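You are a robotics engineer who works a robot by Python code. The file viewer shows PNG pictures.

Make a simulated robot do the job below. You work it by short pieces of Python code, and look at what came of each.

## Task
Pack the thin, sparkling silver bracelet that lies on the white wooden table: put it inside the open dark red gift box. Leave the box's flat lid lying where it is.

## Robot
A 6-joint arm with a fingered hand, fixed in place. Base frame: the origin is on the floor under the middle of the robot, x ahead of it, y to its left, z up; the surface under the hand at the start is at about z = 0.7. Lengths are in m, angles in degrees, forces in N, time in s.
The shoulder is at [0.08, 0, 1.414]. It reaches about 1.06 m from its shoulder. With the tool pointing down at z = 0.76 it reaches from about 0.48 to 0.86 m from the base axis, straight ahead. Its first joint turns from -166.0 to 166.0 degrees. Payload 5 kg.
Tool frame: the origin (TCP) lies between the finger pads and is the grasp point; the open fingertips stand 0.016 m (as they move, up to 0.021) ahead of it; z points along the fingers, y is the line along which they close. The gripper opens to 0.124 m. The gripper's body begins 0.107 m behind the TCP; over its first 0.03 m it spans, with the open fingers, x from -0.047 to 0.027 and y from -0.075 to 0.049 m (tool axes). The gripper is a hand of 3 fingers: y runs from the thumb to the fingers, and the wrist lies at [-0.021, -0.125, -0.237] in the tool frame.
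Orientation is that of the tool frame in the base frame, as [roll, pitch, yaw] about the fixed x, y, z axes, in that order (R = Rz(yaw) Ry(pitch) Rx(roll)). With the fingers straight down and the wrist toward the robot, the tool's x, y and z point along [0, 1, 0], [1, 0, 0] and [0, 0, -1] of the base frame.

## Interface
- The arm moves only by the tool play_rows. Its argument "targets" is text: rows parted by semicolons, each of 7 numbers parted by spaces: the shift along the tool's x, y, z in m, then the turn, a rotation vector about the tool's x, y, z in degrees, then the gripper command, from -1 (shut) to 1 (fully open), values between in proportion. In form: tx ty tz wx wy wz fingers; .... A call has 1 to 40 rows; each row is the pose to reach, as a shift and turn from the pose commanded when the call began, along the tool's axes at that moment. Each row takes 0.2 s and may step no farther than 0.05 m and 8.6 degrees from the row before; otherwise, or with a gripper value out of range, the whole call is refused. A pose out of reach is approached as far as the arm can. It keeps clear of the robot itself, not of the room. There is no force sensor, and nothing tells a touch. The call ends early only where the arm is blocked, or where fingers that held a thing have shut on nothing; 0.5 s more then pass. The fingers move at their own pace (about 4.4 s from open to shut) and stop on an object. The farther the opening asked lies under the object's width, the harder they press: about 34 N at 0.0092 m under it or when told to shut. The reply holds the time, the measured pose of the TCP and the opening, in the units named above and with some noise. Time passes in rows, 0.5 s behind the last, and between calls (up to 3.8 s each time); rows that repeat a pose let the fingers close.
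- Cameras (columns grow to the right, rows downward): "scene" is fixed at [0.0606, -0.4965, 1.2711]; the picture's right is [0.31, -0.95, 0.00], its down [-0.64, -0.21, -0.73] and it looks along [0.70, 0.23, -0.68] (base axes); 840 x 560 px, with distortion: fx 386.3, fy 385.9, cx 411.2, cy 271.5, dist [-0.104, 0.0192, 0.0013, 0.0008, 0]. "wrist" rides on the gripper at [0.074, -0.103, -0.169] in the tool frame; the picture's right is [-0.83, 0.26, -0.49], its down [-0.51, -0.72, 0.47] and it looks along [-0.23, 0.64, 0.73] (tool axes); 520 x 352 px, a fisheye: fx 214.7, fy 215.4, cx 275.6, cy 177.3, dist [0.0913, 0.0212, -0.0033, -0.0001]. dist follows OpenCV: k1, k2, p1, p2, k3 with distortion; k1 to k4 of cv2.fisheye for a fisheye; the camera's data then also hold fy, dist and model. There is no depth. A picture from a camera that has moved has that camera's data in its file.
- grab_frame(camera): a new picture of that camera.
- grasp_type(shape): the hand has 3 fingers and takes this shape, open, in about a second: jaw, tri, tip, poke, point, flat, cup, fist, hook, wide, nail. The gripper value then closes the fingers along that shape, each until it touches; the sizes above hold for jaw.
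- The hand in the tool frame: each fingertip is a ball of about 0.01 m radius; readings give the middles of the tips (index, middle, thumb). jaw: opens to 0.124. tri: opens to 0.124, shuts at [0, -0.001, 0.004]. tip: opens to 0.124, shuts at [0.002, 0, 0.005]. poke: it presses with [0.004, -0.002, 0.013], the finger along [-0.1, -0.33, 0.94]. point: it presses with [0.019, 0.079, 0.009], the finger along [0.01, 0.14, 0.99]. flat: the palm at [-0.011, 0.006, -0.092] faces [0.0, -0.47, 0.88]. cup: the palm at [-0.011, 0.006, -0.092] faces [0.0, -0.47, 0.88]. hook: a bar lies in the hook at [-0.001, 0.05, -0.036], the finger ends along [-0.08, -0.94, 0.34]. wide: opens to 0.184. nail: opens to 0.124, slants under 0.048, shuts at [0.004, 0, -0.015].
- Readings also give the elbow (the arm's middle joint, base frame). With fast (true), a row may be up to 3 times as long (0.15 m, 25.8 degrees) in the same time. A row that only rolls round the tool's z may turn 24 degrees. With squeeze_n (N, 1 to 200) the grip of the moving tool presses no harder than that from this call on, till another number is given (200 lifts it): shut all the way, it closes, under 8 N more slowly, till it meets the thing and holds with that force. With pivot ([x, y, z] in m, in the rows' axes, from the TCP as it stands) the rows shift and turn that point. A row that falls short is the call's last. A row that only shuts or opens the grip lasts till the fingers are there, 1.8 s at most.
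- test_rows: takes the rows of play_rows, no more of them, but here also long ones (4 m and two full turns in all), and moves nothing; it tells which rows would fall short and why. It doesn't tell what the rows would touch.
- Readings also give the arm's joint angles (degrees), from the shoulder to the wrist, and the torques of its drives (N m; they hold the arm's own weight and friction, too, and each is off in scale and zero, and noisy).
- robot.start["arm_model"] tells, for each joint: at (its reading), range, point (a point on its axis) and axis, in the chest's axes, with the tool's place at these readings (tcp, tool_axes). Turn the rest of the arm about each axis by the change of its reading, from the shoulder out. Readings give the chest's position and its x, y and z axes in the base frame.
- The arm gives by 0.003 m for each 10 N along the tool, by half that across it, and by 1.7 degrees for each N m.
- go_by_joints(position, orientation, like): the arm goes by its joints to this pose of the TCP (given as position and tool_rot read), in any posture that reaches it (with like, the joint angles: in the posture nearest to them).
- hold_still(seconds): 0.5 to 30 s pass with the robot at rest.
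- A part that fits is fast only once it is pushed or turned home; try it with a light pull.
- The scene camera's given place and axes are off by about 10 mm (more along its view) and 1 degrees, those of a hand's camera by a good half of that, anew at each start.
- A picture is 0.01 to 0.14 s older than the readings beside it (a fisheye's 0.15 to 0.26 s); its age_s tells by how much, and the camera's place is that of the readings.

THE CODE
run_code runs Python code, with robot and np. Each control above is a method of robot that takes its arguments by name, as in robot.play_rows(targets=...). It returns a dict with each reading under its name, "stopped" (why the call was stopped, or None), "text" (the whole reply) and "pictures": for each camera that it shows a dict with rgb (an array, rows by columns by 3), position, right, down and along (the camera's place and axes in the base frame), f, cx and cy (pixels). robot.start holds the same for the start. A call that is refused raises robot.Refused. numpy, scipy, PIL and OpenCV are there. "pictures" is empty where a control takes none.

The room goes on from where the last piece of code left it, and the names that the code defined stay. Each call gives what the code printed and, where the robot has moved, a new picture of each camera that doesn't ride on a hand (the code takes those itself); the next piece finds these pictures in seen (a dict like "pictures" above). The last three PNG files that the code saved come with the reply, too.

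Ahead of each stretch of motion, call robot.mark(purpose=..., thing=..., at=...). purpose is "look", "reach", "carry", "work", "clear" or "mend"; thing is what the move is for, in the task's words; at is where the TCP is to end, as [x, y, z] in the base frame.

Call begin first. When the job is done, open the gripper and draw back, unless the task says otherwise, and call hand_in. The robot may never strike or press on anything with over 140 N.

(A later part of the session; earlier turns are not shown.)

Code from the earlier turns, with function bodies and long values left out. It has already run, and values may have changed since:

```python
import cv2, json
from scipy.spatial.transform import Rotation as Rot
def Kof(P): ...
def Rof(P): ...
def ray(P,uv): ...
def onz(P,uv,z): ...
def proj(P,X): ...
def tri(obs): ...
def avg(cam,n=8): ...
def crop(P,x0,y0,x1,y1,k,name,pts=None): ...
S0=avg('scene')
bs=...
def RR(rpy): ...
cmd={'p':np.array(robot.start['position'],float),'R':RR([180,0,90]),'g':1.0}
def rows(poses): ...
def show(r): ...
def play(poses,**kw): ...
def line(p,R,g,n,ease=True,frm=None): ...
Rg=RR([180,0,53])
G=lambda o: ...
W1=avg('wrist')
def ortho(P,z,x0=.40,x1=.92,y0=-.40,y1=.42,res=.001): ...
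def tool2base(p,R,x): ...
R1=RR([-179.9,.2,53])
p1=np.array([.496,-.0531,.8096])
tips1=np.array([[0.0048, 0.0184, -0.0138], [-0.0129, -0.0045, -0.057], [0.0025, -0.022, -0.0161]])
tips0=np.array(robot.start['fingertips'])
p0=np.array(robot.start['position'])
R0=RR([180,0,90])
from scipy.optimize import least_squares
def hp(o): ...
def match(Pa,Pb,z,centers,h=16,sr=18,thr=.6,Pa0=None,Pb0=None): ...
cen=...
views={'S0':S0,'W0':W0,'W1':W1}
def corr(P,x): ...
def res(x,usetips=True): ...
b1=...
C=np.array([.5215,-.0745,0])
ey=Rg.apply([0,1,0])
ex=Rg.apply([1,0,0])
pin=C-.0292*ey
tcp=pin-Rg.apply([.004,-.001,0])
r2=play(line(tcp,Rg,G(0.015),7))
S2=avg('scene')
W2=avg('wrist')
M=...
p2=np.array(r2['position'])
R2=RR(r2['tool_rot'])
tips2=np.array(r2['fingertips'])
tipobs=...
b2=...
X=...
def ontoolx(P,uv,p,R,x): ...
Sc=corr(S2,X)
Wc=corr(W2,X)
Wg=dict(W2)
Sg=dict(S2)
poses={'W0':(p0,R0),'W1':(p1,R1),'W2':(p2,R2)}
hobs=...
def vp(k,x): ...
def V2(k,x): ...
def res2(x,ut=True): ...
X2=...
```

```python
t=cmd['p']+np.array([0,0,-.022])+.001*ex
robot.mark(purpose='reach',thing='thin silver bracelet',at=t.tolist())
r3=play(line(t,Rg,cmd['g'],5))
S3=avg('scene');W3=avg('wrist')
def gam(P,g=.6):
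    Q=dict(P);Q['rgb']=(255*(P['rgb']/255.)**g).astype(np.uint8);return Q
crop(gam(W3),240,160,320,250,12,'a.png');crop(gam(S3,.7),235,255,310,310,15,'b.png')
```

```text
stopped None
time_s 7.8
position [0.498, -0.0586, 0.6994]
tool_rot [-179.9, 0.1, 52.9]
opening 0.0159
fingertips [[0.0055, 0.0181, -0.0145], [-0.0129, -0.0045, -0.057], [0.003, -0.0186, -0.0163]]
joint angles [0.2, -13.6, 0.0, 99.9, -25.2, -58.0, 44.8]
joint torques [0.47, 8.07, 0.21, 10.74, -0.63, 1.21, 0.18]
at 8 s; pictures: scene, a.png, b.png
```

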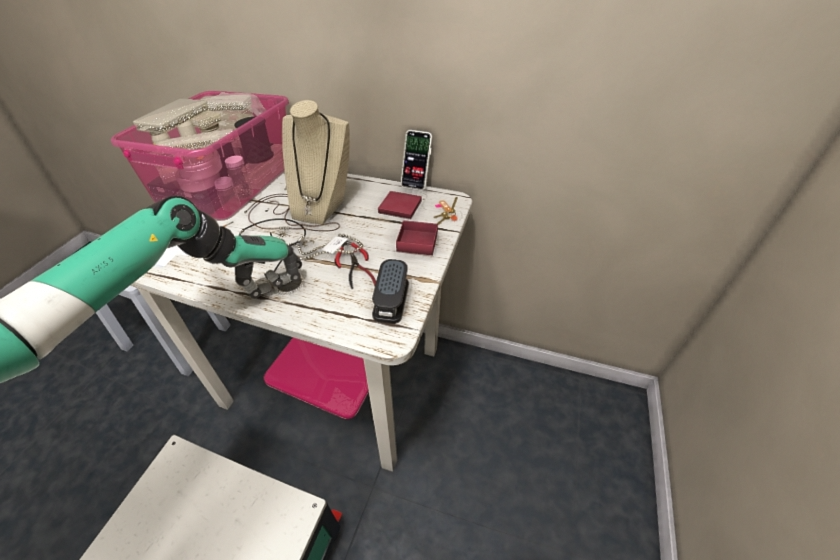

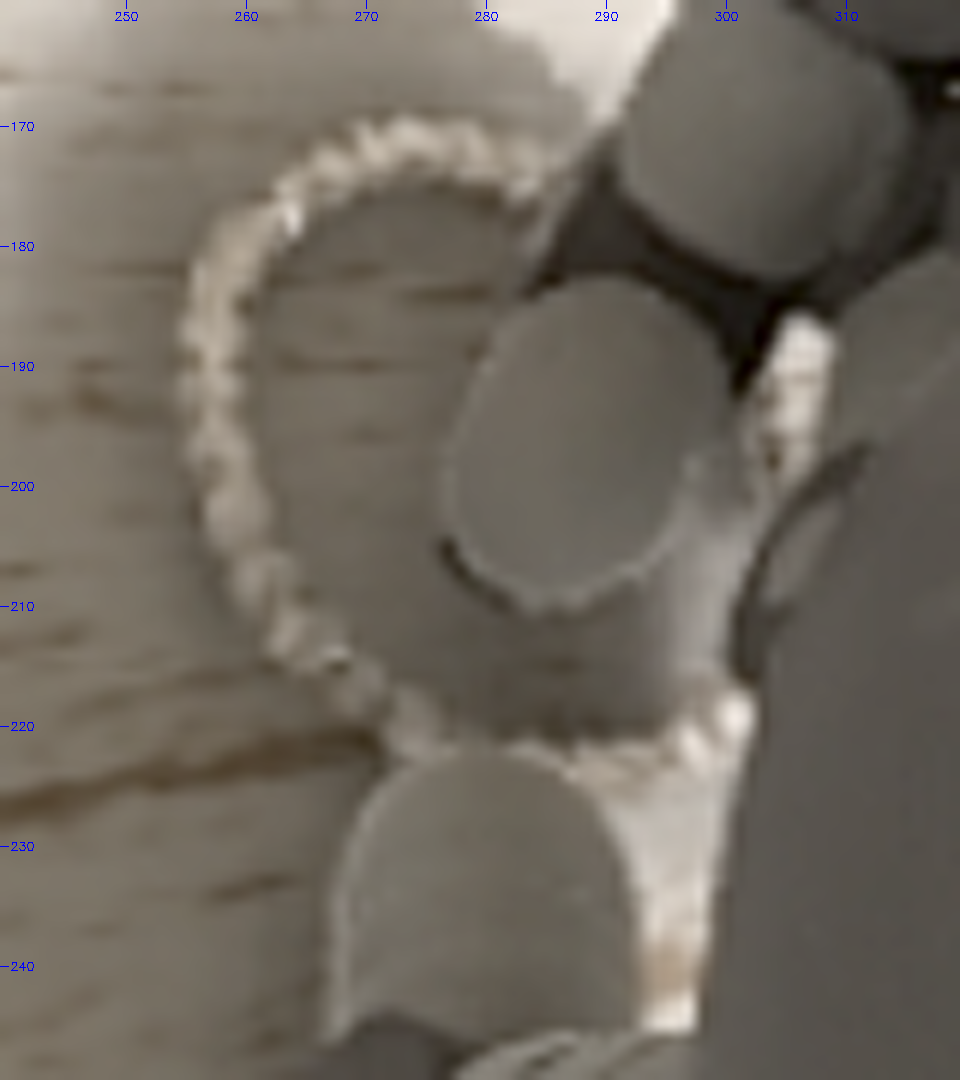

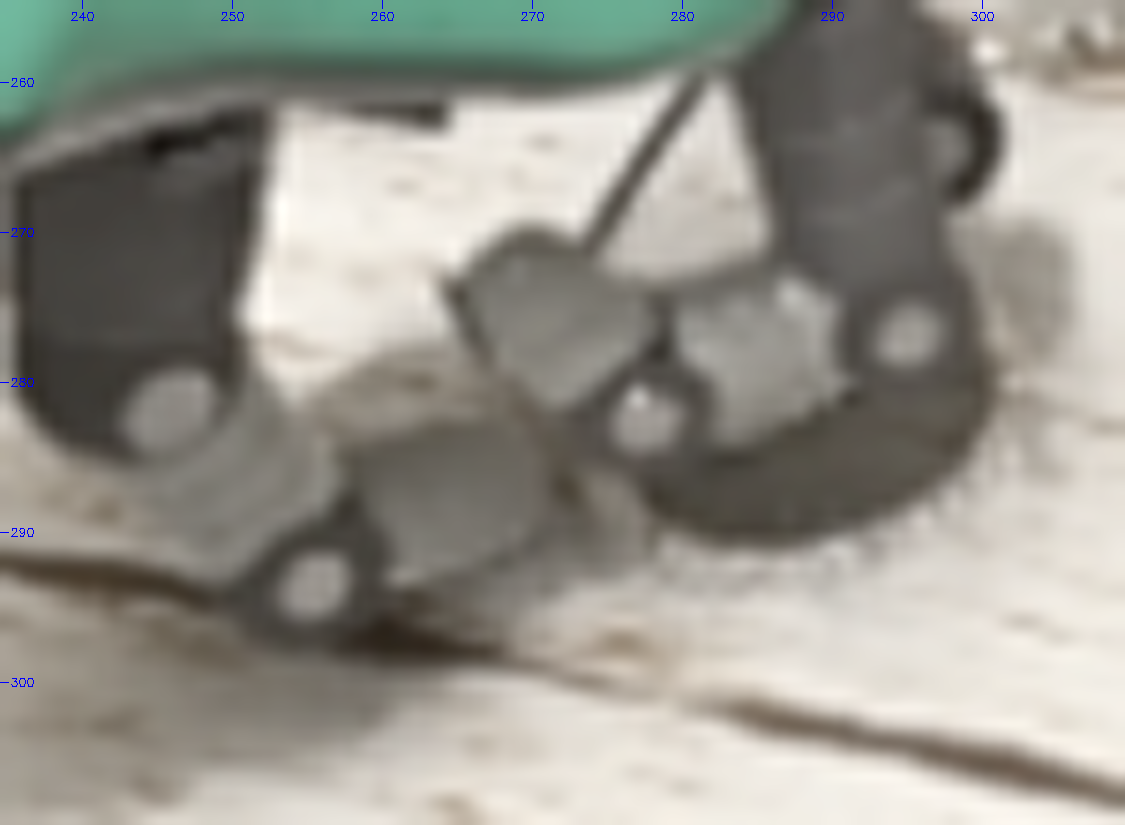

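```python
def addview(k,Wn,rn,others):
    global X2,M
    views[k]=Wn;poses[k]=(np.array(rn['position']),RR(rn['tool_rot']));X2=np.r_[X2,X2[-6:]]
    for b in others:
        m=match(V2(k,X2),V2(b,X2),X2[12],cen,sr=6);print(k,b,len(m))
        if m: M+=[(k,b,np.array([q[0] for q in m]),np.array([q[1] for q in m]))]
    sol=least_squares(res2,X2,loss='soft_l1',x_scale=.005);X2=sol.x
    print(X2[:13],'\n',X2[13:].reshape(-1,6))
addview('W3',W3,r3,['W2','W1','S0'])
b3=[(283,173.5),(278,172),(272,171.5),(267.5,173.5),(263.5,177),(258,183),(257,189),(257.5,196),(259,202),(262,208),(264,212),(267.5,215),(273.5,220),(290,223),(297,221.7),(301,219),(305.5,193),(306,188)]
def ringtool(k,b_):
    e=cv2.fitEllipse((onz(V2(k,X2),b_,X2[12]+.002)[:,:2]*1000).astype(np.float32));print(e)
    p,R,_=vp(k,X2);print('ring centre in tool',R.inv().apply(np.array([e[0][0]/1e3,e[0][1]/1e3,X2[12]])-p))
ringtool('W3',b3)
```

```text
W3 W2 42
W3 W1 41
W3 S0 42
[ 0.0024 -0.0002  0.0063  0.0036  0.0033  0.0097  0.007   0.0045 -0.0015
 -0.004  -0.0036 -0.0008  0.6982] 
 [[-0.     -0.0007 -0.0006  0.0006 -0.0012  0.0012]
 [ 0.001   0.0009 -0.0017  0.001  -0.0007 -0.0025]
 [ 0.0001 -0.0004  0.0015  0.0005  0.0006  0.0001]
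 [-0.0011  0.0008  0.0007 -0.0015  0.0002  0.0001]]
((524.6963500976562, -76.54158020019531), (57.69716262817383, 64.33939361572266), 7.8942365646362305)
ring centre in tool [0.0018 0.0335 0.0019]
at 8 s; pictures: none, as the robot has not moved
```

```python
def ringtool(k,b_):
    q=onz(V2(k,X2),b_,X2[12]+.002)[:,:2]
    s_=least_squares(lambda c:(np.linalg.norm(q-c,axis=1)-.0291)*1000,q.mean(0),loss='soft_l1',f_scale=.5);print(s_.x,s_.fun.round(1))
    p,R,_=vp(k,X2);print('ring centre in tool',R.inv().apply(np.r_[s_.x,X2[12]]-p));return s_.x
c3=ringtool('W3',b3);c2=ringtool('W2',b2)
a=np.radians(np.arange(0,360,10));circ=np.c_[c2[0]+.0291*np.cos(a),c2[1]+.0291*np.sin(a),np.full(36,X2[12]+.002)]
p,R,_=vp('W3',X2)
crop(gam(W3),240,160,320,250,12,'a.png',proj(V2('W3',X2),np.r_[circ,p+R.apply([[.004,0,0]]),p+R.apply(tips2[[0,2]])]))
```

```text
[ 0.5243 -0.0742] [-0.1  0.2  0.8 -0.1 -0.9  0.4  0.1 -0.1  0.2  0.2  0.9  0.2  0.4 -0.9
 -0.   0.4  3.3  7.6]
ring centre in tool [0.0035 0.0317 0.0019]
[ 0.5239 -0.0739] [-0.5  0.7 -0.4 -0.2 -0.   0.1 -0.1 -0.1 -0.2 -0.4  0.6  0.1  0.1 -0.5
 -0.5 -0.1 -0.2  0.1]
ring centre in tool [0.0058 0.0287 0.0245]
at 8 s; pictures: a.png
```

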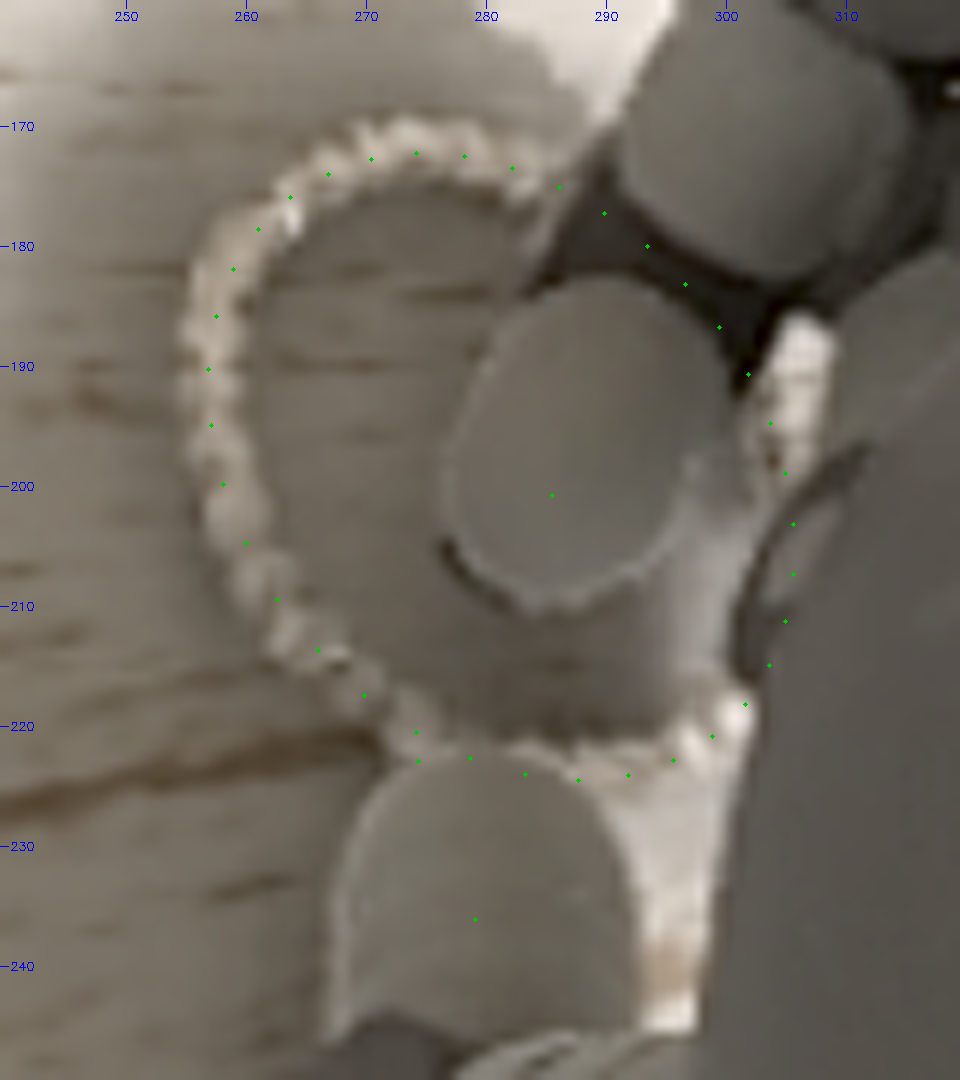

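```python
t=cmd['p']+np.array([0,0,-.005])+.001*ey
robot.mark(purpose='reach',thing='thin silver bracelet',at=t.tolist())
r4=play(line(t,Rg,cmd['g'],3))
W4=avg('wrist');S4=avg('scene')
crop(gam(W4),240,160,320,250,12,'a.png');crop(gam(S4,.7),235,255,310,310,15,'b.png');print(cmd['p'])
```

```text
stopped None
time_s 8.8
position [0.4988, -0.0599, 0.6961]
tool_rot [-179.8, 0.1, 52.9]
opening 0.0159
fingertips [[0.0055, 0.0181, -0.0145], [-0.0129, -0.0045, -0.057], [0.003, -0.0186, -0.0163]]
joint angles [0.4, -13.4, 0.0, 99.1, -25.2, -57.3, 45.0]
joint torques [-0.09, 8.2, 0.15, 10.23, -0.62, 1.19, 0.14]
[ 0.498  -0.0605  0.695 ]
at 9 s; pictures: scene, a.png, b.png
```

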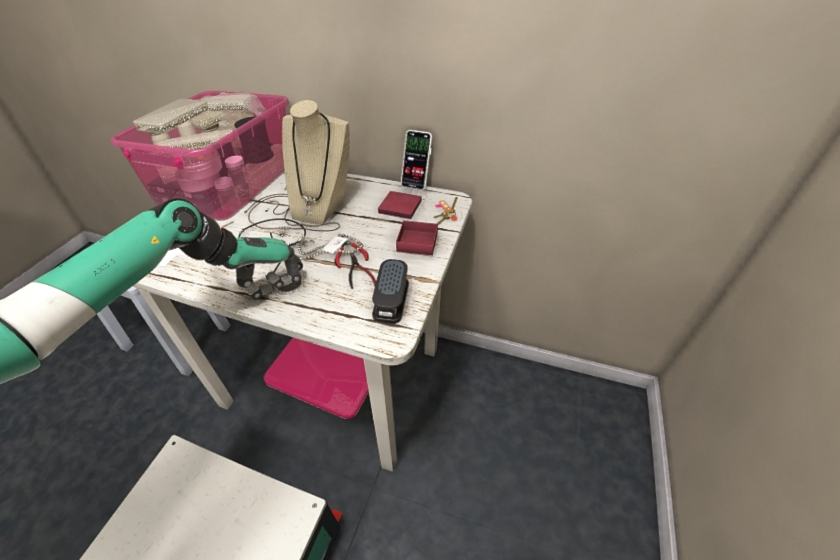

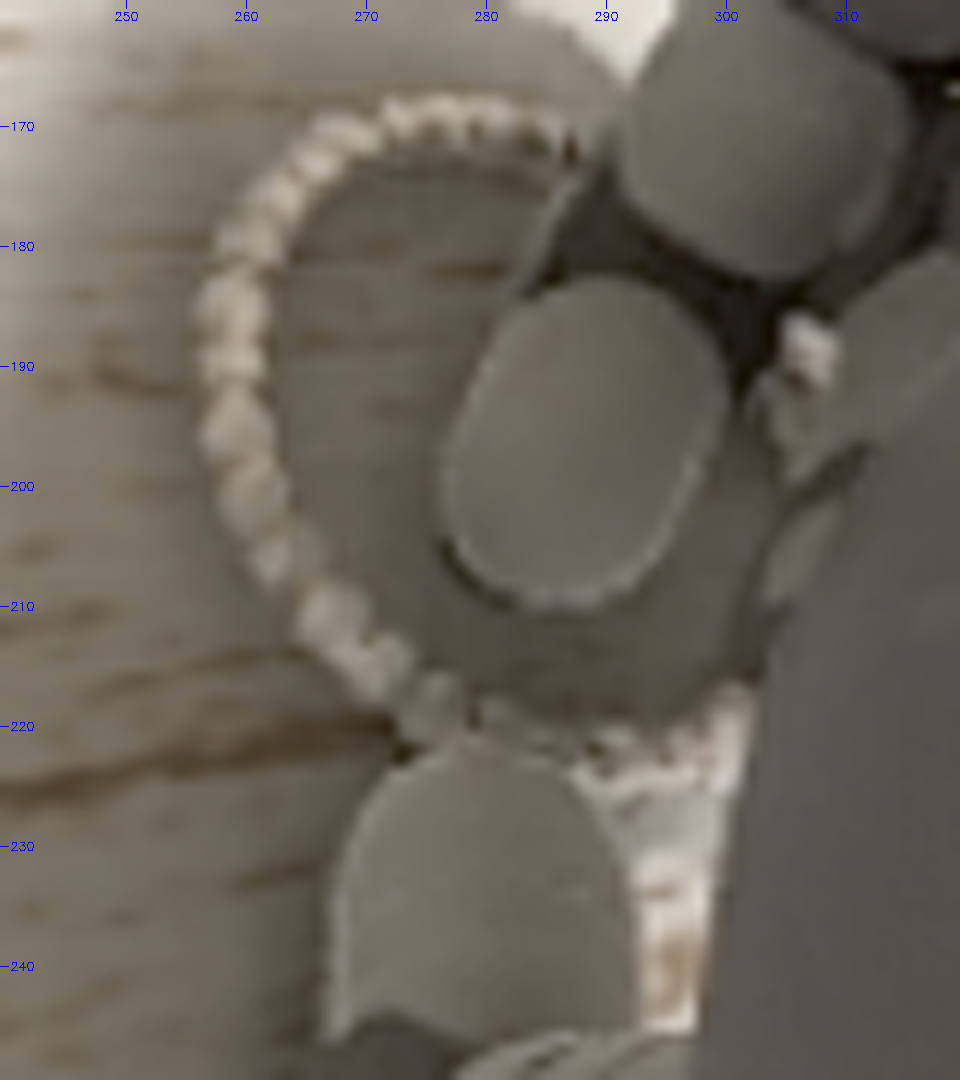

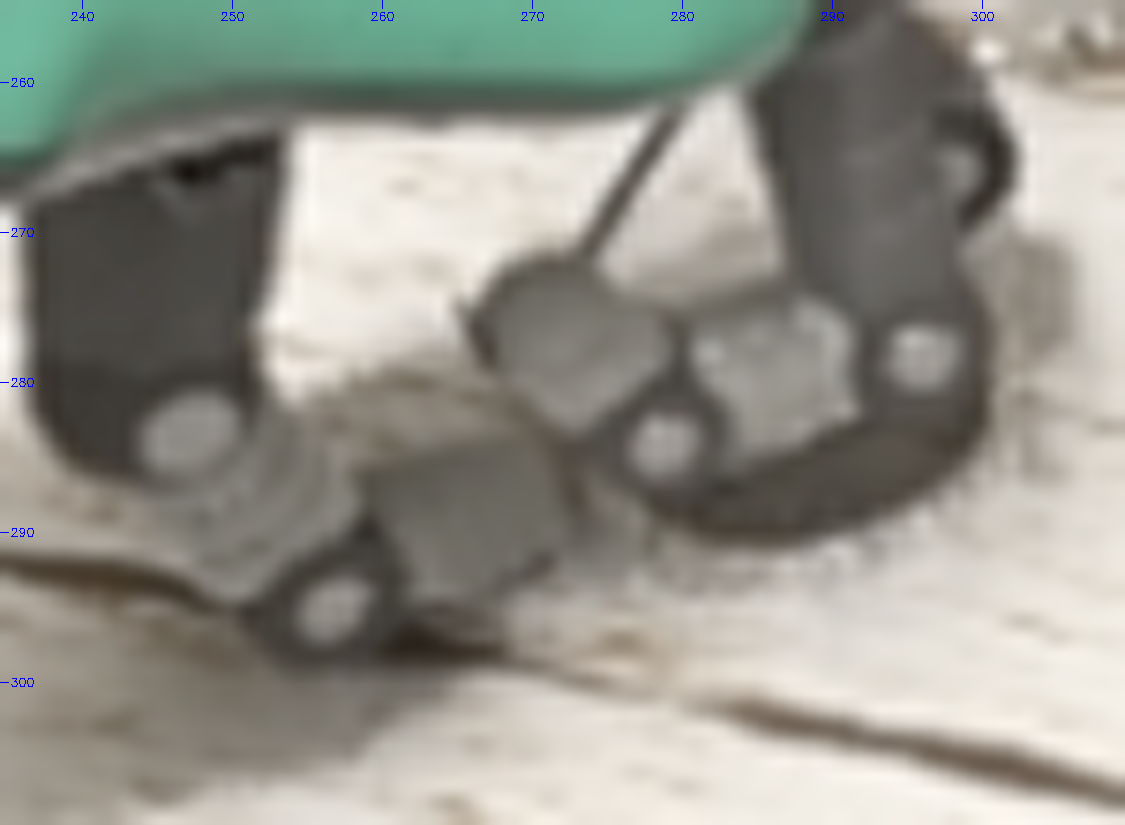

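```python
t=cmd['p']+np.array([0,0,-.002])
robot.mark(purpose='reach',thing='thin silver bracelet',at=t.tolist())
r5=play(line(t,Rg,cmd['g'],1))
W5=avg('wrist')
crop(gam(W5),240,160,320,250,12,'a.png');print(cmd['p'])
```

```text
stopped None
time_s 9.3
position [0.4999, -0.0609, 0.6944]
tool_rot [179.9, -0.1, 52.9]
opening 0.0162
fingertips [[0.005, 0.0169, -0.0148], [-0.0129, -0.0045, -0.057], [0.003, -0.0186, -0.0163]]
joint angles [0.5, -13.4, 0.0, 98.9, -25.3, -57.0, 45.1]
joint torques [0.1, 7.09, 0.18, 9.56, -0.14, 1.08, 0.17]
[ 0.498  -0.0605  0.693 ]
at 9 s; pictures: scene, a.png
```

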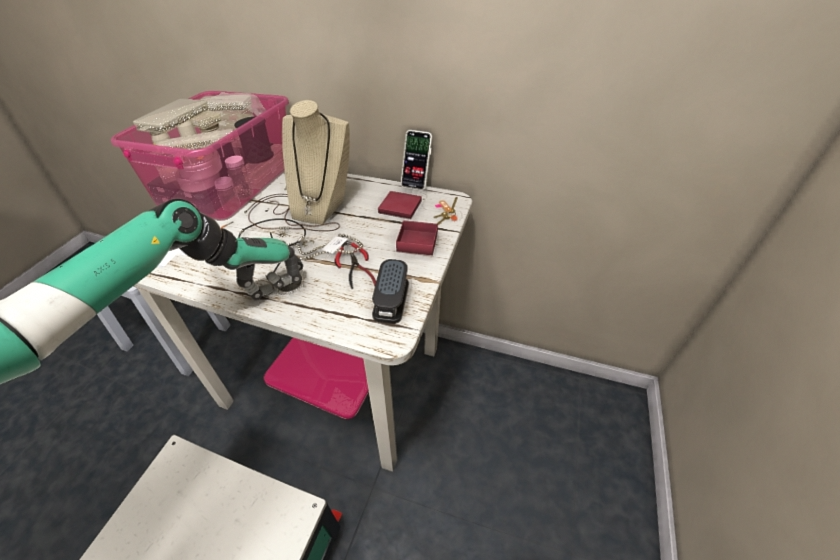

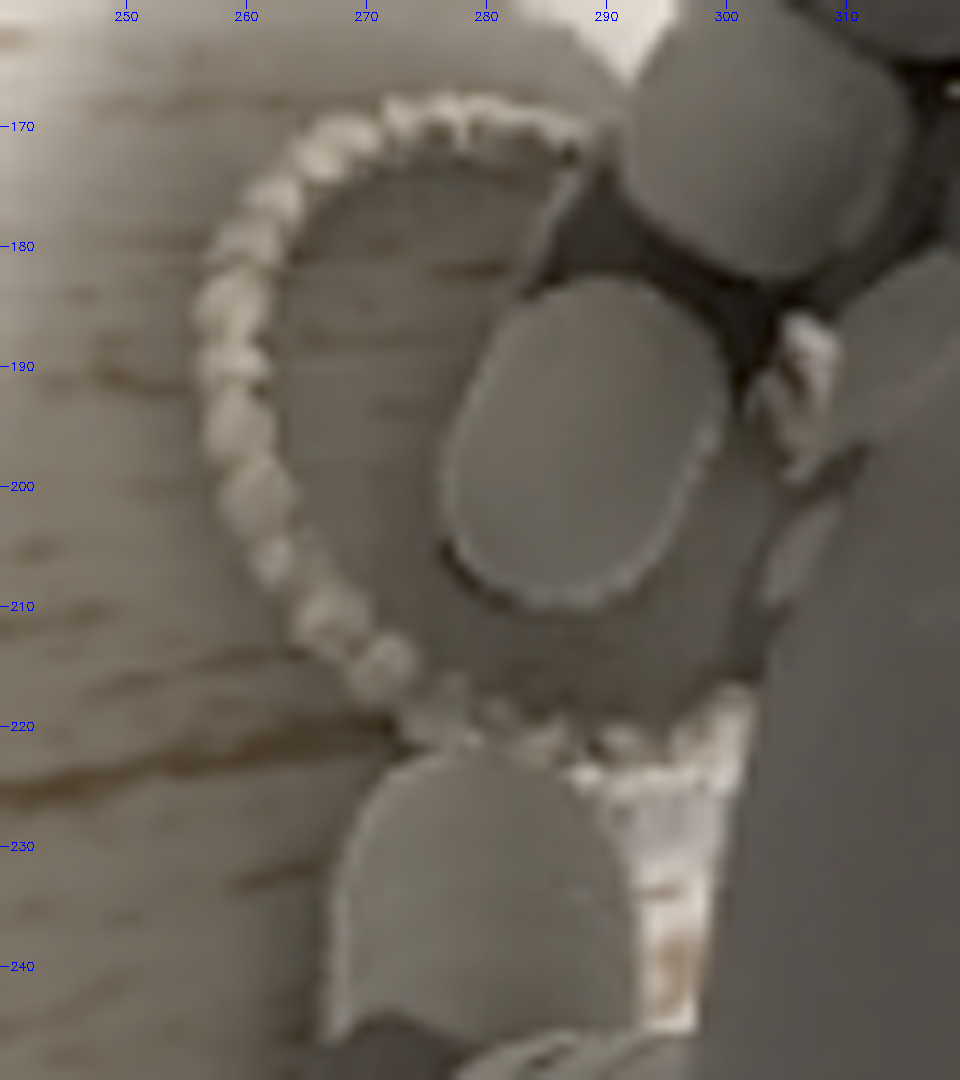

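```python
robot.mark(purpose='reach',thing='thin silver bracelet',at=cmd['p'].tolist())
r6=play([(cmd['p'],Rg,-1)]*2,squeeze_n=5)
W6=avg('wrist');S6=avg('scene');print(r6['text'])
crop(gam(W6),240,160,320,250,12,'a.png');crop(gam(S6,.7),235,255,310,310,15,'b.png')
```

```text
stopped None
time_s 11.2
position [0.5001, -0.0604, 0.6944]
tool_rot [-179.9, 0.0, 53.1]
opening 0.0001
fingertips [[0.006, 0.0076, -0.015], [-0.0135, -0.0037, -0.0665], [0.0024, -0.011, -0.016]]
joint angles [0.4, -13.4, 0.0, 98.9, -25.3, -57.0, 45.1]
joint torques [0.62, 6.05, 0.03, 9.05, -0.53, 0.59, 0.02]
time_s: 11.2
position: [0.5001, -0.0604, 0.6944]
tool_rot: [-179.9, 0.0, 53.1]
opening: 0.0001
shape: nail
fingertips: [[0.006, 0.0076, -0.015], [-0.0135, -0.0037, -0.0665], [0.0024, -0.011, -0.016]]
joint angles: [0.4, -13.4, 0.0, 98.9, -25.3, -57.0, 45.1]
joint torques: [0.62, 6.05, 0.03, 9.05, -0.53, 0.59, 0.02]
elbow: [0.0228, 0.0023, 1.0002]
joints allow a turn about the tool's z of: [130.0, -200.0]
chest position: [0.0004, 0.0003, 1.4139]
chest axes: [[1.0, -0.0002, 0.0001], [0.0002, 1.0, 0.0], [-0.0001, 0.0, 1.0]]
at 11 s; pictures: scene, a.png, b.png
```

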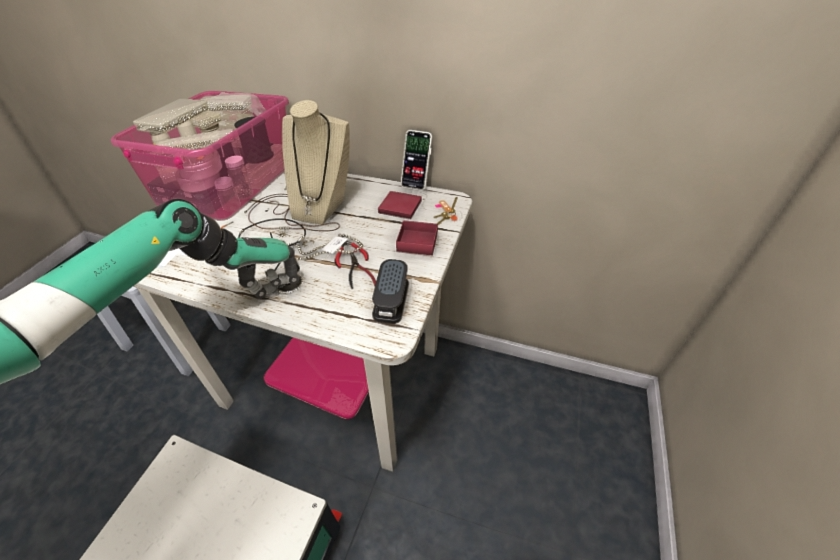

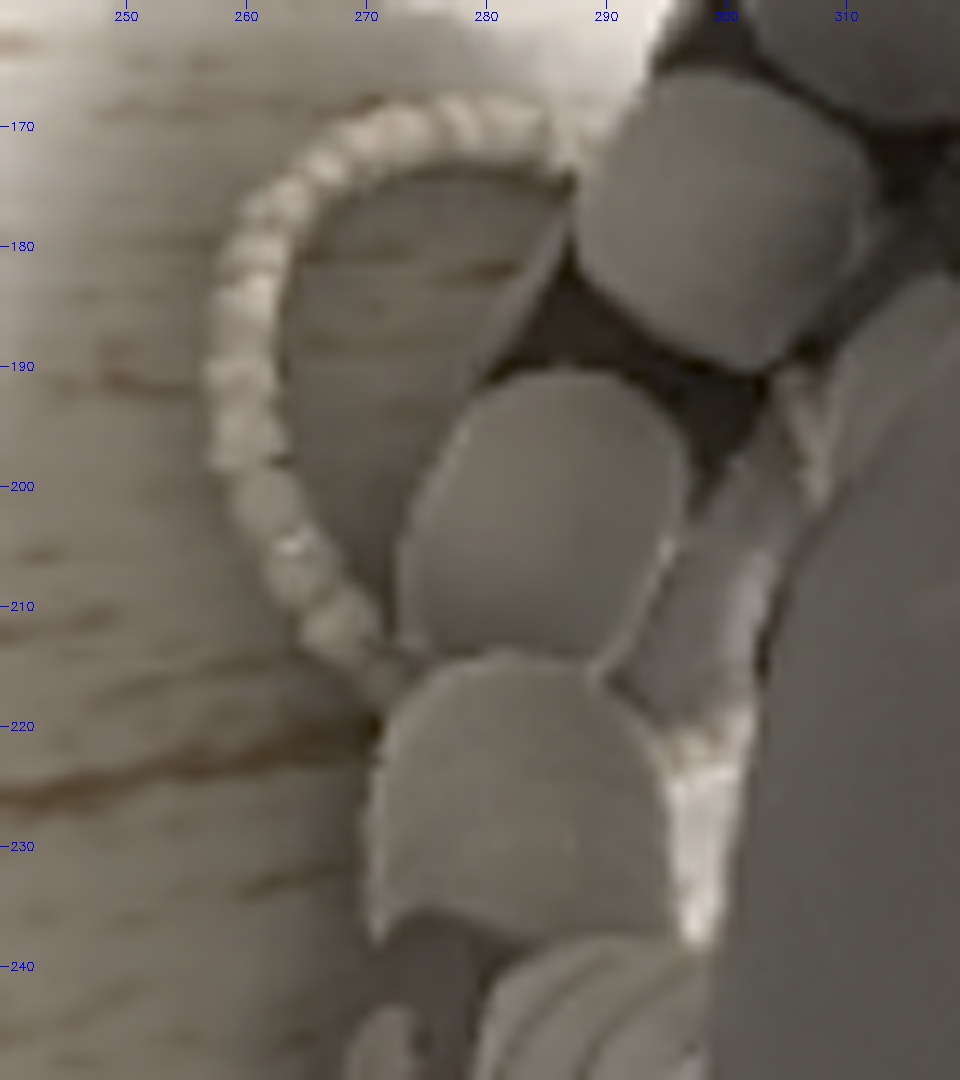

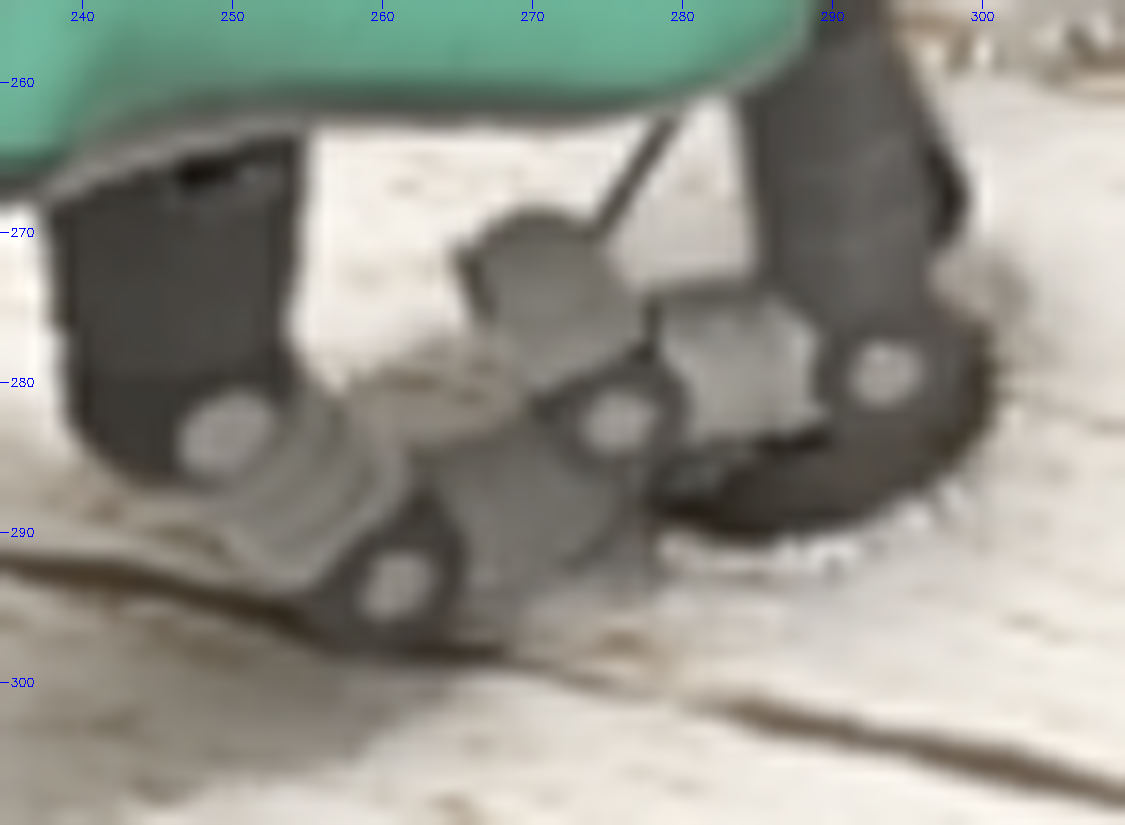

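```python
t=cmd['p']+np.array([0,0,.04])
robot.mark(purpose='carry',thing='thin silver bracelet',at=t.tolist())
r7=play(line(t,Rg,-1,5,ease=False))
W7=avg('wrist');S7=avg('scene')
crop(gam(W7),230,150,330,270,9,'a.png');crop(gam(S7,.7),235,245,315,310,14,'b.png')
```

```text
stopped None
time_s 12.7
position [0.4976, -0.06, 0.7334]
tool_rot [-179.8, 0.1, 53.1]
opening 0.0001
fingertips [[0.0059, 0.0084, -0.0141], [-0.0133, -0.0038, -0.0691], [0.0015, -0.0095, -0.0165]]
joint angles [0.4, -14.1, 0.0, 105.6, -23.9, -62.6, 42.2]
joint torques [0.72, 7.5, 0.17, 11.29, -0.5, 1.16, 0.11]
at 13 s; pictures: scene, a.png, b.png
```

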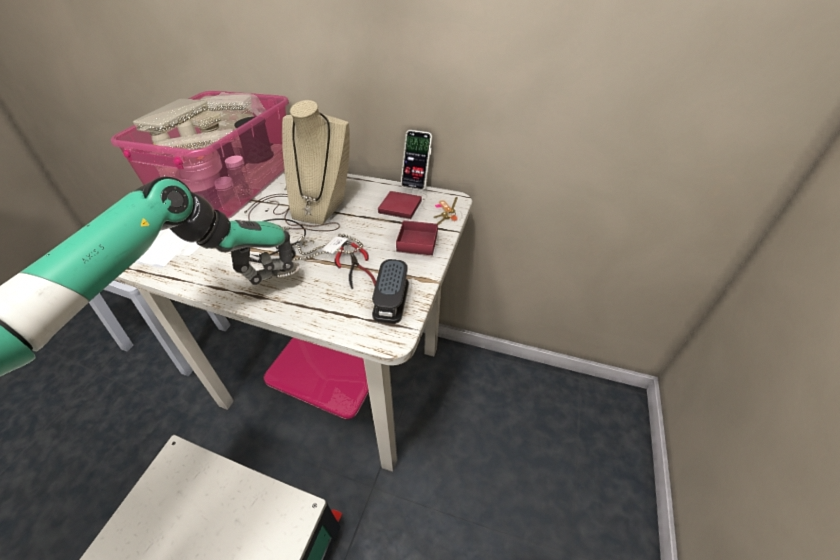

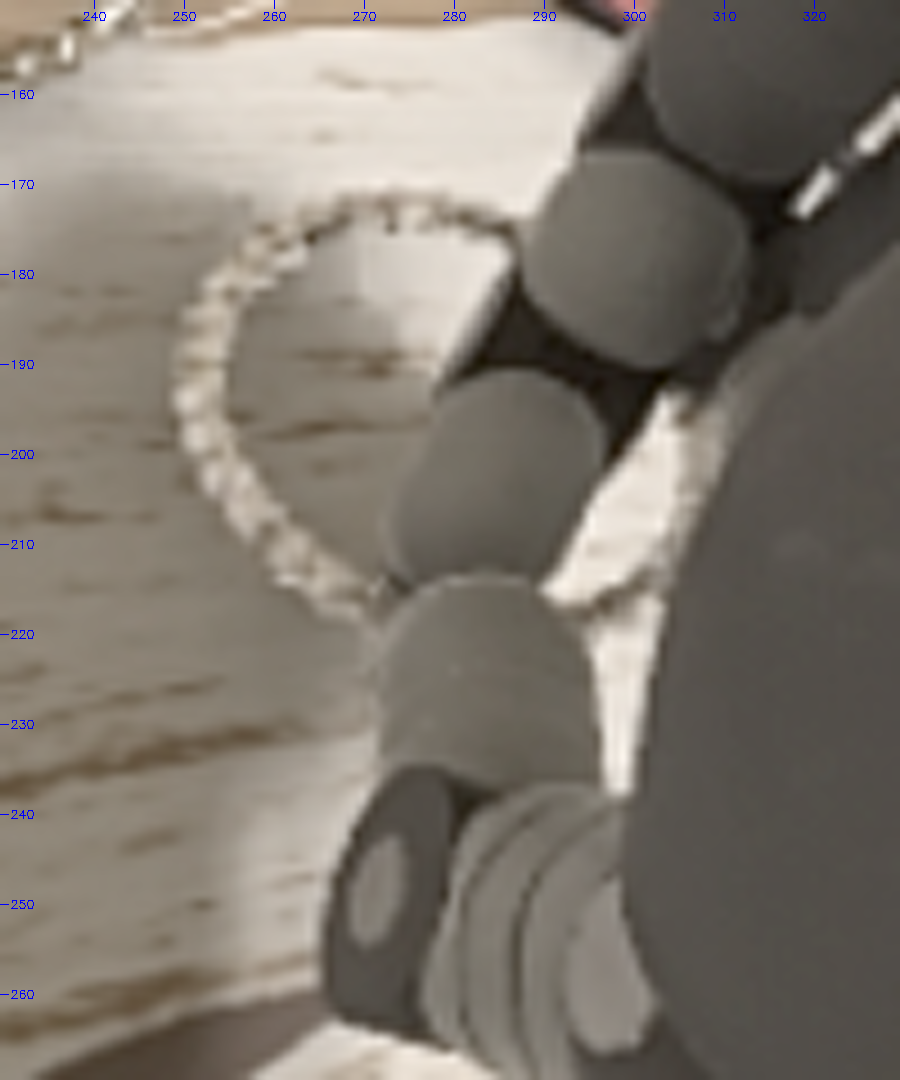

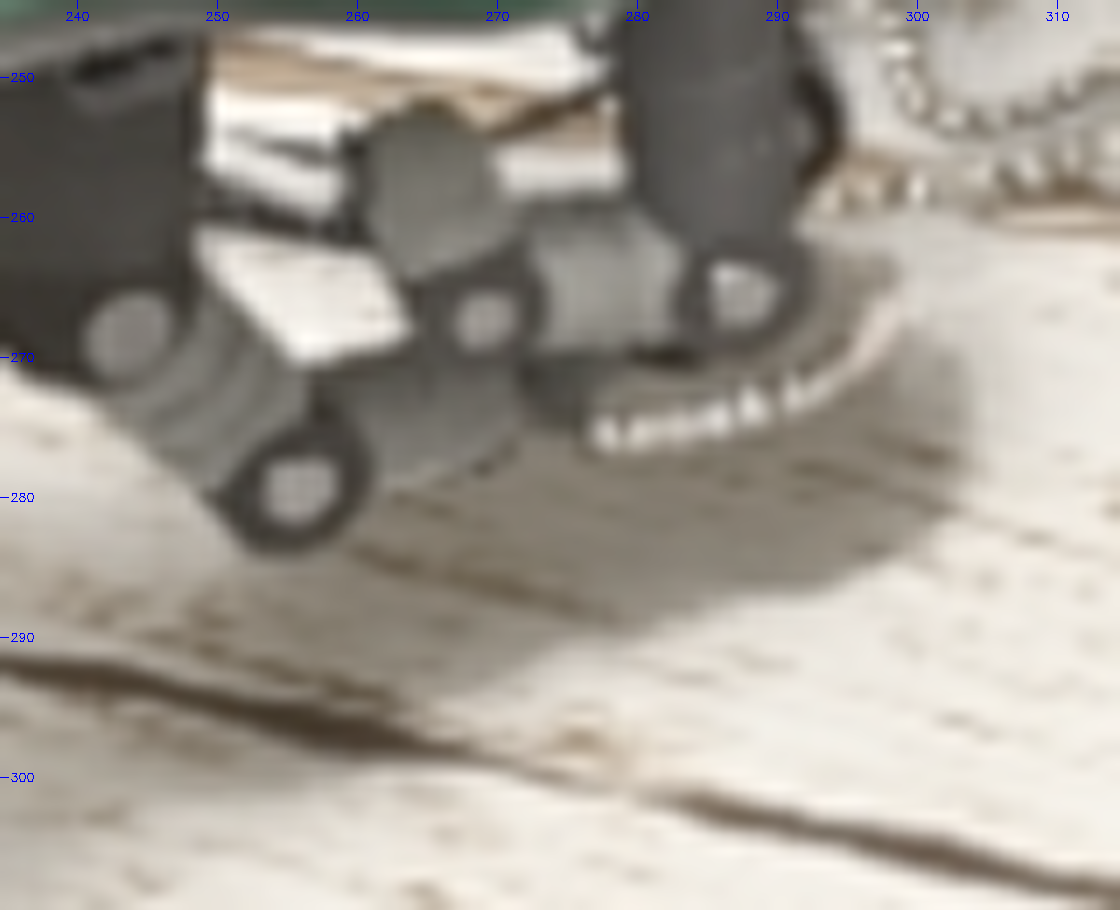

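```python
def fitring(obs,p,R,x0=(.004,.03,-.004,0,0)):
    a=np.radians(np.arange(0,360,1.))
    def pts(x,a=a): return x[:3]+Rot.from_rotvec([x[3],x[4],0]).apply(np.c_[.0291*np.cos(a),.0291*np.sin(a),0*a])
    def f(x):
        q=pts(x);r=[]
        for P,uv,sg in obs:
            u=proj(P,p+R.apply(q));r+=[np.linalg.norm(u-k,axis=1).min()/sg for k in np.array(uv)]
        r.append(np.linalg.norm(q-[.004,0,-.006],axis=1).min()/.002)
        return np.array(r)
    s_=least_squares(f,np.array(x0,float),x_scale=[.002]*3+[.05]*2,diff_step=None,loss='soft_l1');print(s_.x[:3],np.degrees(s_.x[3:]),s_.fun.round(1));return s_.x,pts(s_.x,np.radians(np.arange(0,360,10.)))
p7=np.array(r7['position']);R7=RR(r7['tool_rot'])
xr,ringT=fitring([(corr(W7,X2),[(285,175),(279,173.3),(273,172.8),(266,174),(260,177.3),(254.5,183),(252,189),(252,195),(254,201),(257,207),(262,212),(268,216),(295,218),(300,215.5),(305,206),(307.5,198)],.7),(corr(S7,X2),[(278,275.3),(283,274.7),(288,273.5),(292,272.5),(296,269.5),(298,266)],.7)],p7,R7)
crop(gam(W2,.8),295,62,365,122,14,'a.png');crop(gam(W1,.8),275,90,345,150,14,'b.png');crop(gam(S0,.8),385,210,450,265,15,'c.png')
```

```text
[ 0.0075  0.0306 -0.0038] [  3.5613 -17.4969] [0.5 0.2 0.3 0.3 0.4 0.5 0.3 0.4 0.7 0.4 0.1 0.2 0.5 0.3 2.8 0.1 0.  0.2
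 0.1 0.6 0.4 1.5 1. ]
at 13 s; pictures: a.png, b.png, c.png
```

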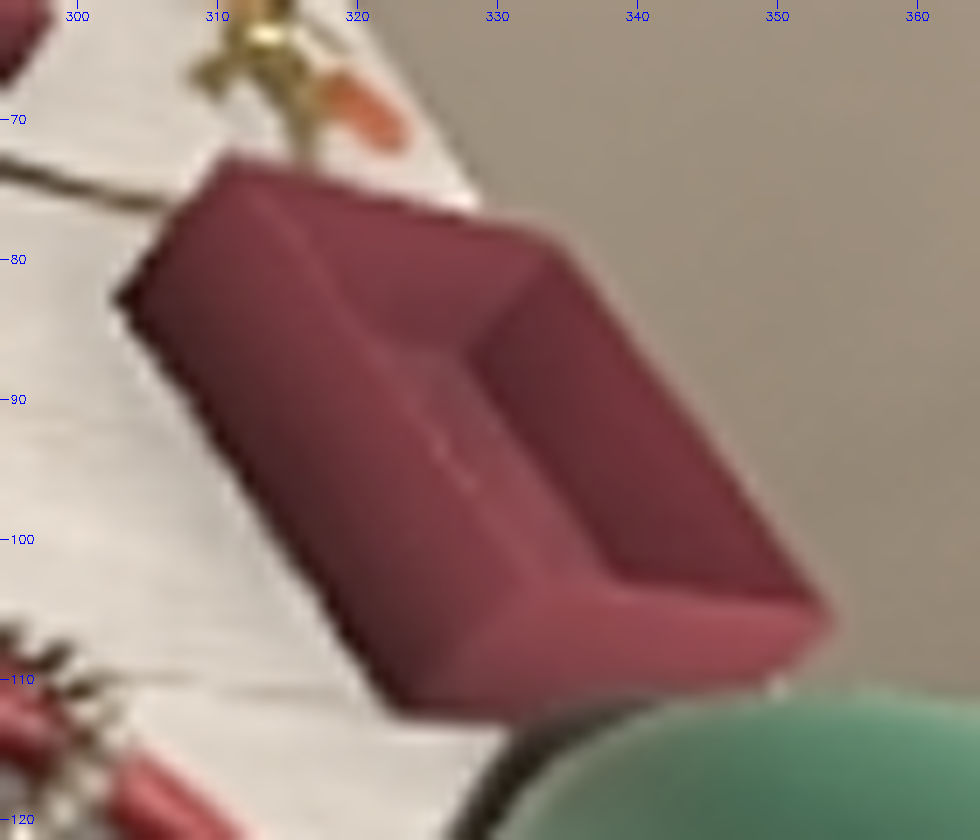

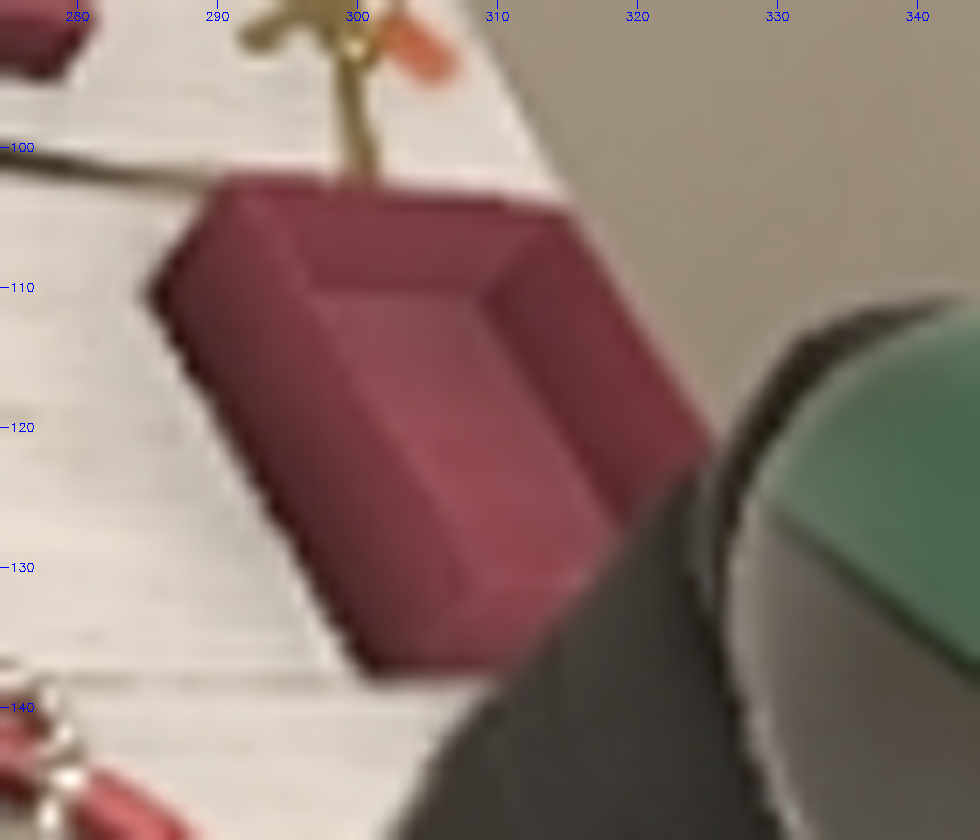

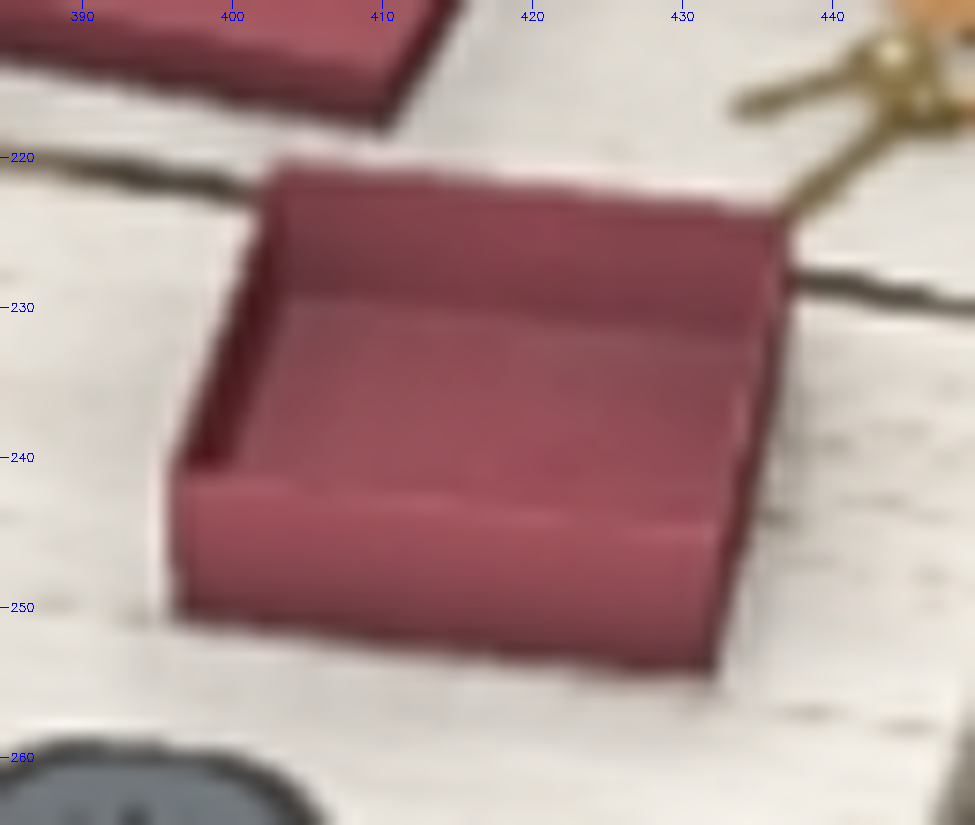

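```python
# corners: (sx far+, sy left+, top)
bobs=[('S0',(-1,1,1),(395.8,241.2)),('S0',(-1,-1,1),(433,245)),('S0',(1,-1,1),(437.6,223.5)),('S0',(1,1,1),(402.6,220)),('S0',(-1,1,0),(396.1,250.9)),('S0',(-1,-1,0),(432.2,254.8)),
('W2',(1,1,1),(310.5,72.2)),('W2',(1,1,0),(302.4,82.8)),('W2',(-1,1,0),(322.4,112.7)),('W2',(1,-1,1),(334,78.3)),('W2',(-1,-1,1),(354.5,105.7)),
('W1',(1,1,1),(290.6,101.8)),('W1',(1,1,0),(284.3,110.5)),('W1',(-1,1,0),(300.4,138.2)),('W1',(1,-1,1),(315.3,104.4))]
def bc(b,c): return np.r_[b[:2],b[6]]+Rot.from_euler('z',b[2]).apply([c[0]*b[3]/2,c[1]*b[4]/2,c[2]*b[5]])
def fb(b): return np.concatenate([proj(V2(k,X2),bc(b,c))[0]-uv for k,c,uv in bobs])
sb=least_squares(fb,[.75,-.283,.15,.084,.084,.03,.698]);B=sb.x;print(B,np.degrees(B[2]),sb.fun.round(1))
print('inner floor corner',tri([(V2('W2',X2),(328,87.3)),(V2('W1',X2),(309,110.7)),(V2('S0',X2),(435,232.6))]))
Sc=corr(S7,X2);Wc=corr(W7,X2)
print('thumb dip',ontoolx(Sc,(255.7,279.3),p7,R7,-.010),ontoolx(Wc,(271.5,248.5),p7,R7,.014))
print('thumb pip',ontoolx(Sc,(243.7,268.3),p7,R7,-.013),ontoolx(Wc,(297.5,258),p7,R7,.016))
print('middle dip,pip',ontoolx(Sc,[(268.8,267.3),(287.5,265.5)],p7,R7,-.023))
print('index dip',ontoolx(Wc,[(281,186)],p7,R7,.016))
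```

```text
[ 0.7416 -0.2893  0.1517  0.0825  0.0844  0.029   0.6988] 8.69410640690041 [-0.1 -0.1 -0.1  0.1 -0.2  0.1 -0.1  0.1 -0.1  0.1  0.3  0.2 -0.   0.2
 -0.   0.1 -0.1 -0.2  0.5  0.4 -0.1 -0.   0.3 -0.2 -0.  -0.3  0.2  0.1
 -0.6 -0.5]
inner floor corner (array([ 0.7841, -0.3213,  0.7041]), [array([-0.1, -0.3]), array([-0. ,  0.5]), array([ 0.1, -0.2])])
thumb dip [[-0.01   -0.0329 -0.0221]] [[ 0.014  -0.0389 -0.0346]]
thumb pip [[-0.013  -0.0465 -0.0603]] [[ 0.016  -0.0554 -0.0749]]
middle dip,pip [[-0.023  -0.0038 -0.0482]
 [-0.023   0.0312 -0.0349]]
index dip [[ 0.016   0.0266 -0.0207]]
at 13 s; pictures: none, as the robot has not moved
```

```python
def caps(a,b,ra,rb,n=8): return [(np.array(a)+(np.array(b)-a)*u,ra+(rb-ra)*u) for u in np.linspace(0,1,n)]
def hand(d):
    H=caps((.002,-.0095-d,-.0155),(.002,-.036-d,-.026),.0115,.0145)+caps((.002,-.036-d,-.026),(.002,-.05-.7*d,-.065),.0145,.017)
    H+=caps((.006,.008+d,-.014),(.006,.029+d,-.023),.0105,.012)+caps((.006,.029+d,-.023),(.006,.048+d,-.05),.012,.012)
    H+=caps((-.014,-.004+d,-.05+1.2*d),(-.014,.031+1.2*d,-.036),.013,.013)
    return np.array([h[0] for h in H]),np.array([h[1] for h in H])
Hs=[hand(0),hand(.008)];HP=np.r_[Hs[0][0],Hs[1][0]];HR=np.r_[Hs[0][1],Hs[1][1]]
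def wall(Pb,B):
    q=Rot.from_euler('z',-B[2]).apply(Pb-np.r_[B[:2],B[6]]);ds=[]
    for ax in (0,1):
        for sg in(-1,1):
            c=np.array([0,0,B[5]/2]);h=np.array([B[3]/2,B[4]/2,B[5]/2]);c[ax]=sg*(h[ax]-.00125);h[ax]=.00125
            e=np.abs(q-c)-h;ds.append(np.linalg.norm(np.maximum(e,0),axis=1)+np.minimum(e.max(1),0))
    return np.min(ds,0),q
def ev(c,R,B):
    p=c-R.apply(xr[:3]);dh=(wall(p+R.apply(HP),B)[0]-HR).min();rp=p+R.apply(ringT);q=wall(rp,B)[1]
    dr=(np.array([B[3],B[4]])/2-.0025-np.abs(q[:,:2])).min()-.0025
    return p,dh,dr,rp[:,2].min()-.0025-.703
for tilt in (0,10,20,30):
  for roll in (0,10):
    R=RR([180,0,53.7])*Rot.from_euler('xy',[tilt,roll],degrees=True);best=None
    for z in np.arange(.706,.74,.001):
        for dx in np.arange(-.006,.0061,.001):
            for dy in np.arange(-.006,.0061,.001):
                p,dh,dr,df=ev(np.array([B[0]+dx,B[1]+dy,z]),R,B)
                if dh>.003 and dr>.004 and df>0 and (best is None or min(dh,dr)>best[0]): best=(min(dh,dr),z,dx,dy,p,dh,dr,df)
        if best: break
    print(tilt,roll,[np.round(b,4) for b in best[1:]])
```

```text
0 0 [np.float64(0.73), np.float64(0.004), np.float64(0.001), array([ 0.7165, -0.2762,  0.7262]), np.float64(0.0033), np.float64(0.0041), np.float64(0.0156)]
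0 10 [np.float64(0.732), np.float64(0.004), np.float64(-0.003), array([ 0.717 , -0.2796,  0.727 ]), np.float64(0.0036), np.float64(0.004), np.float64(0.0223)]
10 0 [np.float64(0.72), np.float64(0.005), np.float64(0.002), array([ 0.7174, -0.2751,  0.7216]), np.float64(0.0031), np.float64(0.004), np.float64(0.0036)]
10 10 [np.float64(0.723), np.float64(0.004), np.float64(0.001), array([ 0.7163, -0.2762,  0.7233]), np.float64(0.0031), np.float64(0.004), np.float64(0.0099)]
20 0 [np.float64(0.72), np.float64(0.0), np.float64(0.0), array([ 0.713 , -0.2776,  0.7269]), np.float64(0.0086), np.float64(0.0082), np.float64(0.0004)]
20 10 [np.float64(0.718), np.float64(0.004), np.float64(0.005), array([ 0.7163, -0.2734,  0.7235]), np.float64(0.0043), np.float64(0.0042), np.float64(0.0006)]
30 0 [np.float64(0.724), np.float64(0.001), np.float64(0.001), array([ 0.7153, -0.2775,  0.7361]), np.float64(0.0077), np.float64(0.0077), np.float64(0.0009)]
30 10 [np.float64(0.722), np.float64(-0.001), np.float64(0.005), array([ 0.7121, -0.2751,  0.7326]), np.float64(0.0032), np.float64(0.0041), np.float64(0.0004)]
at 13 s; pictures: none, as the robot has not moved
```

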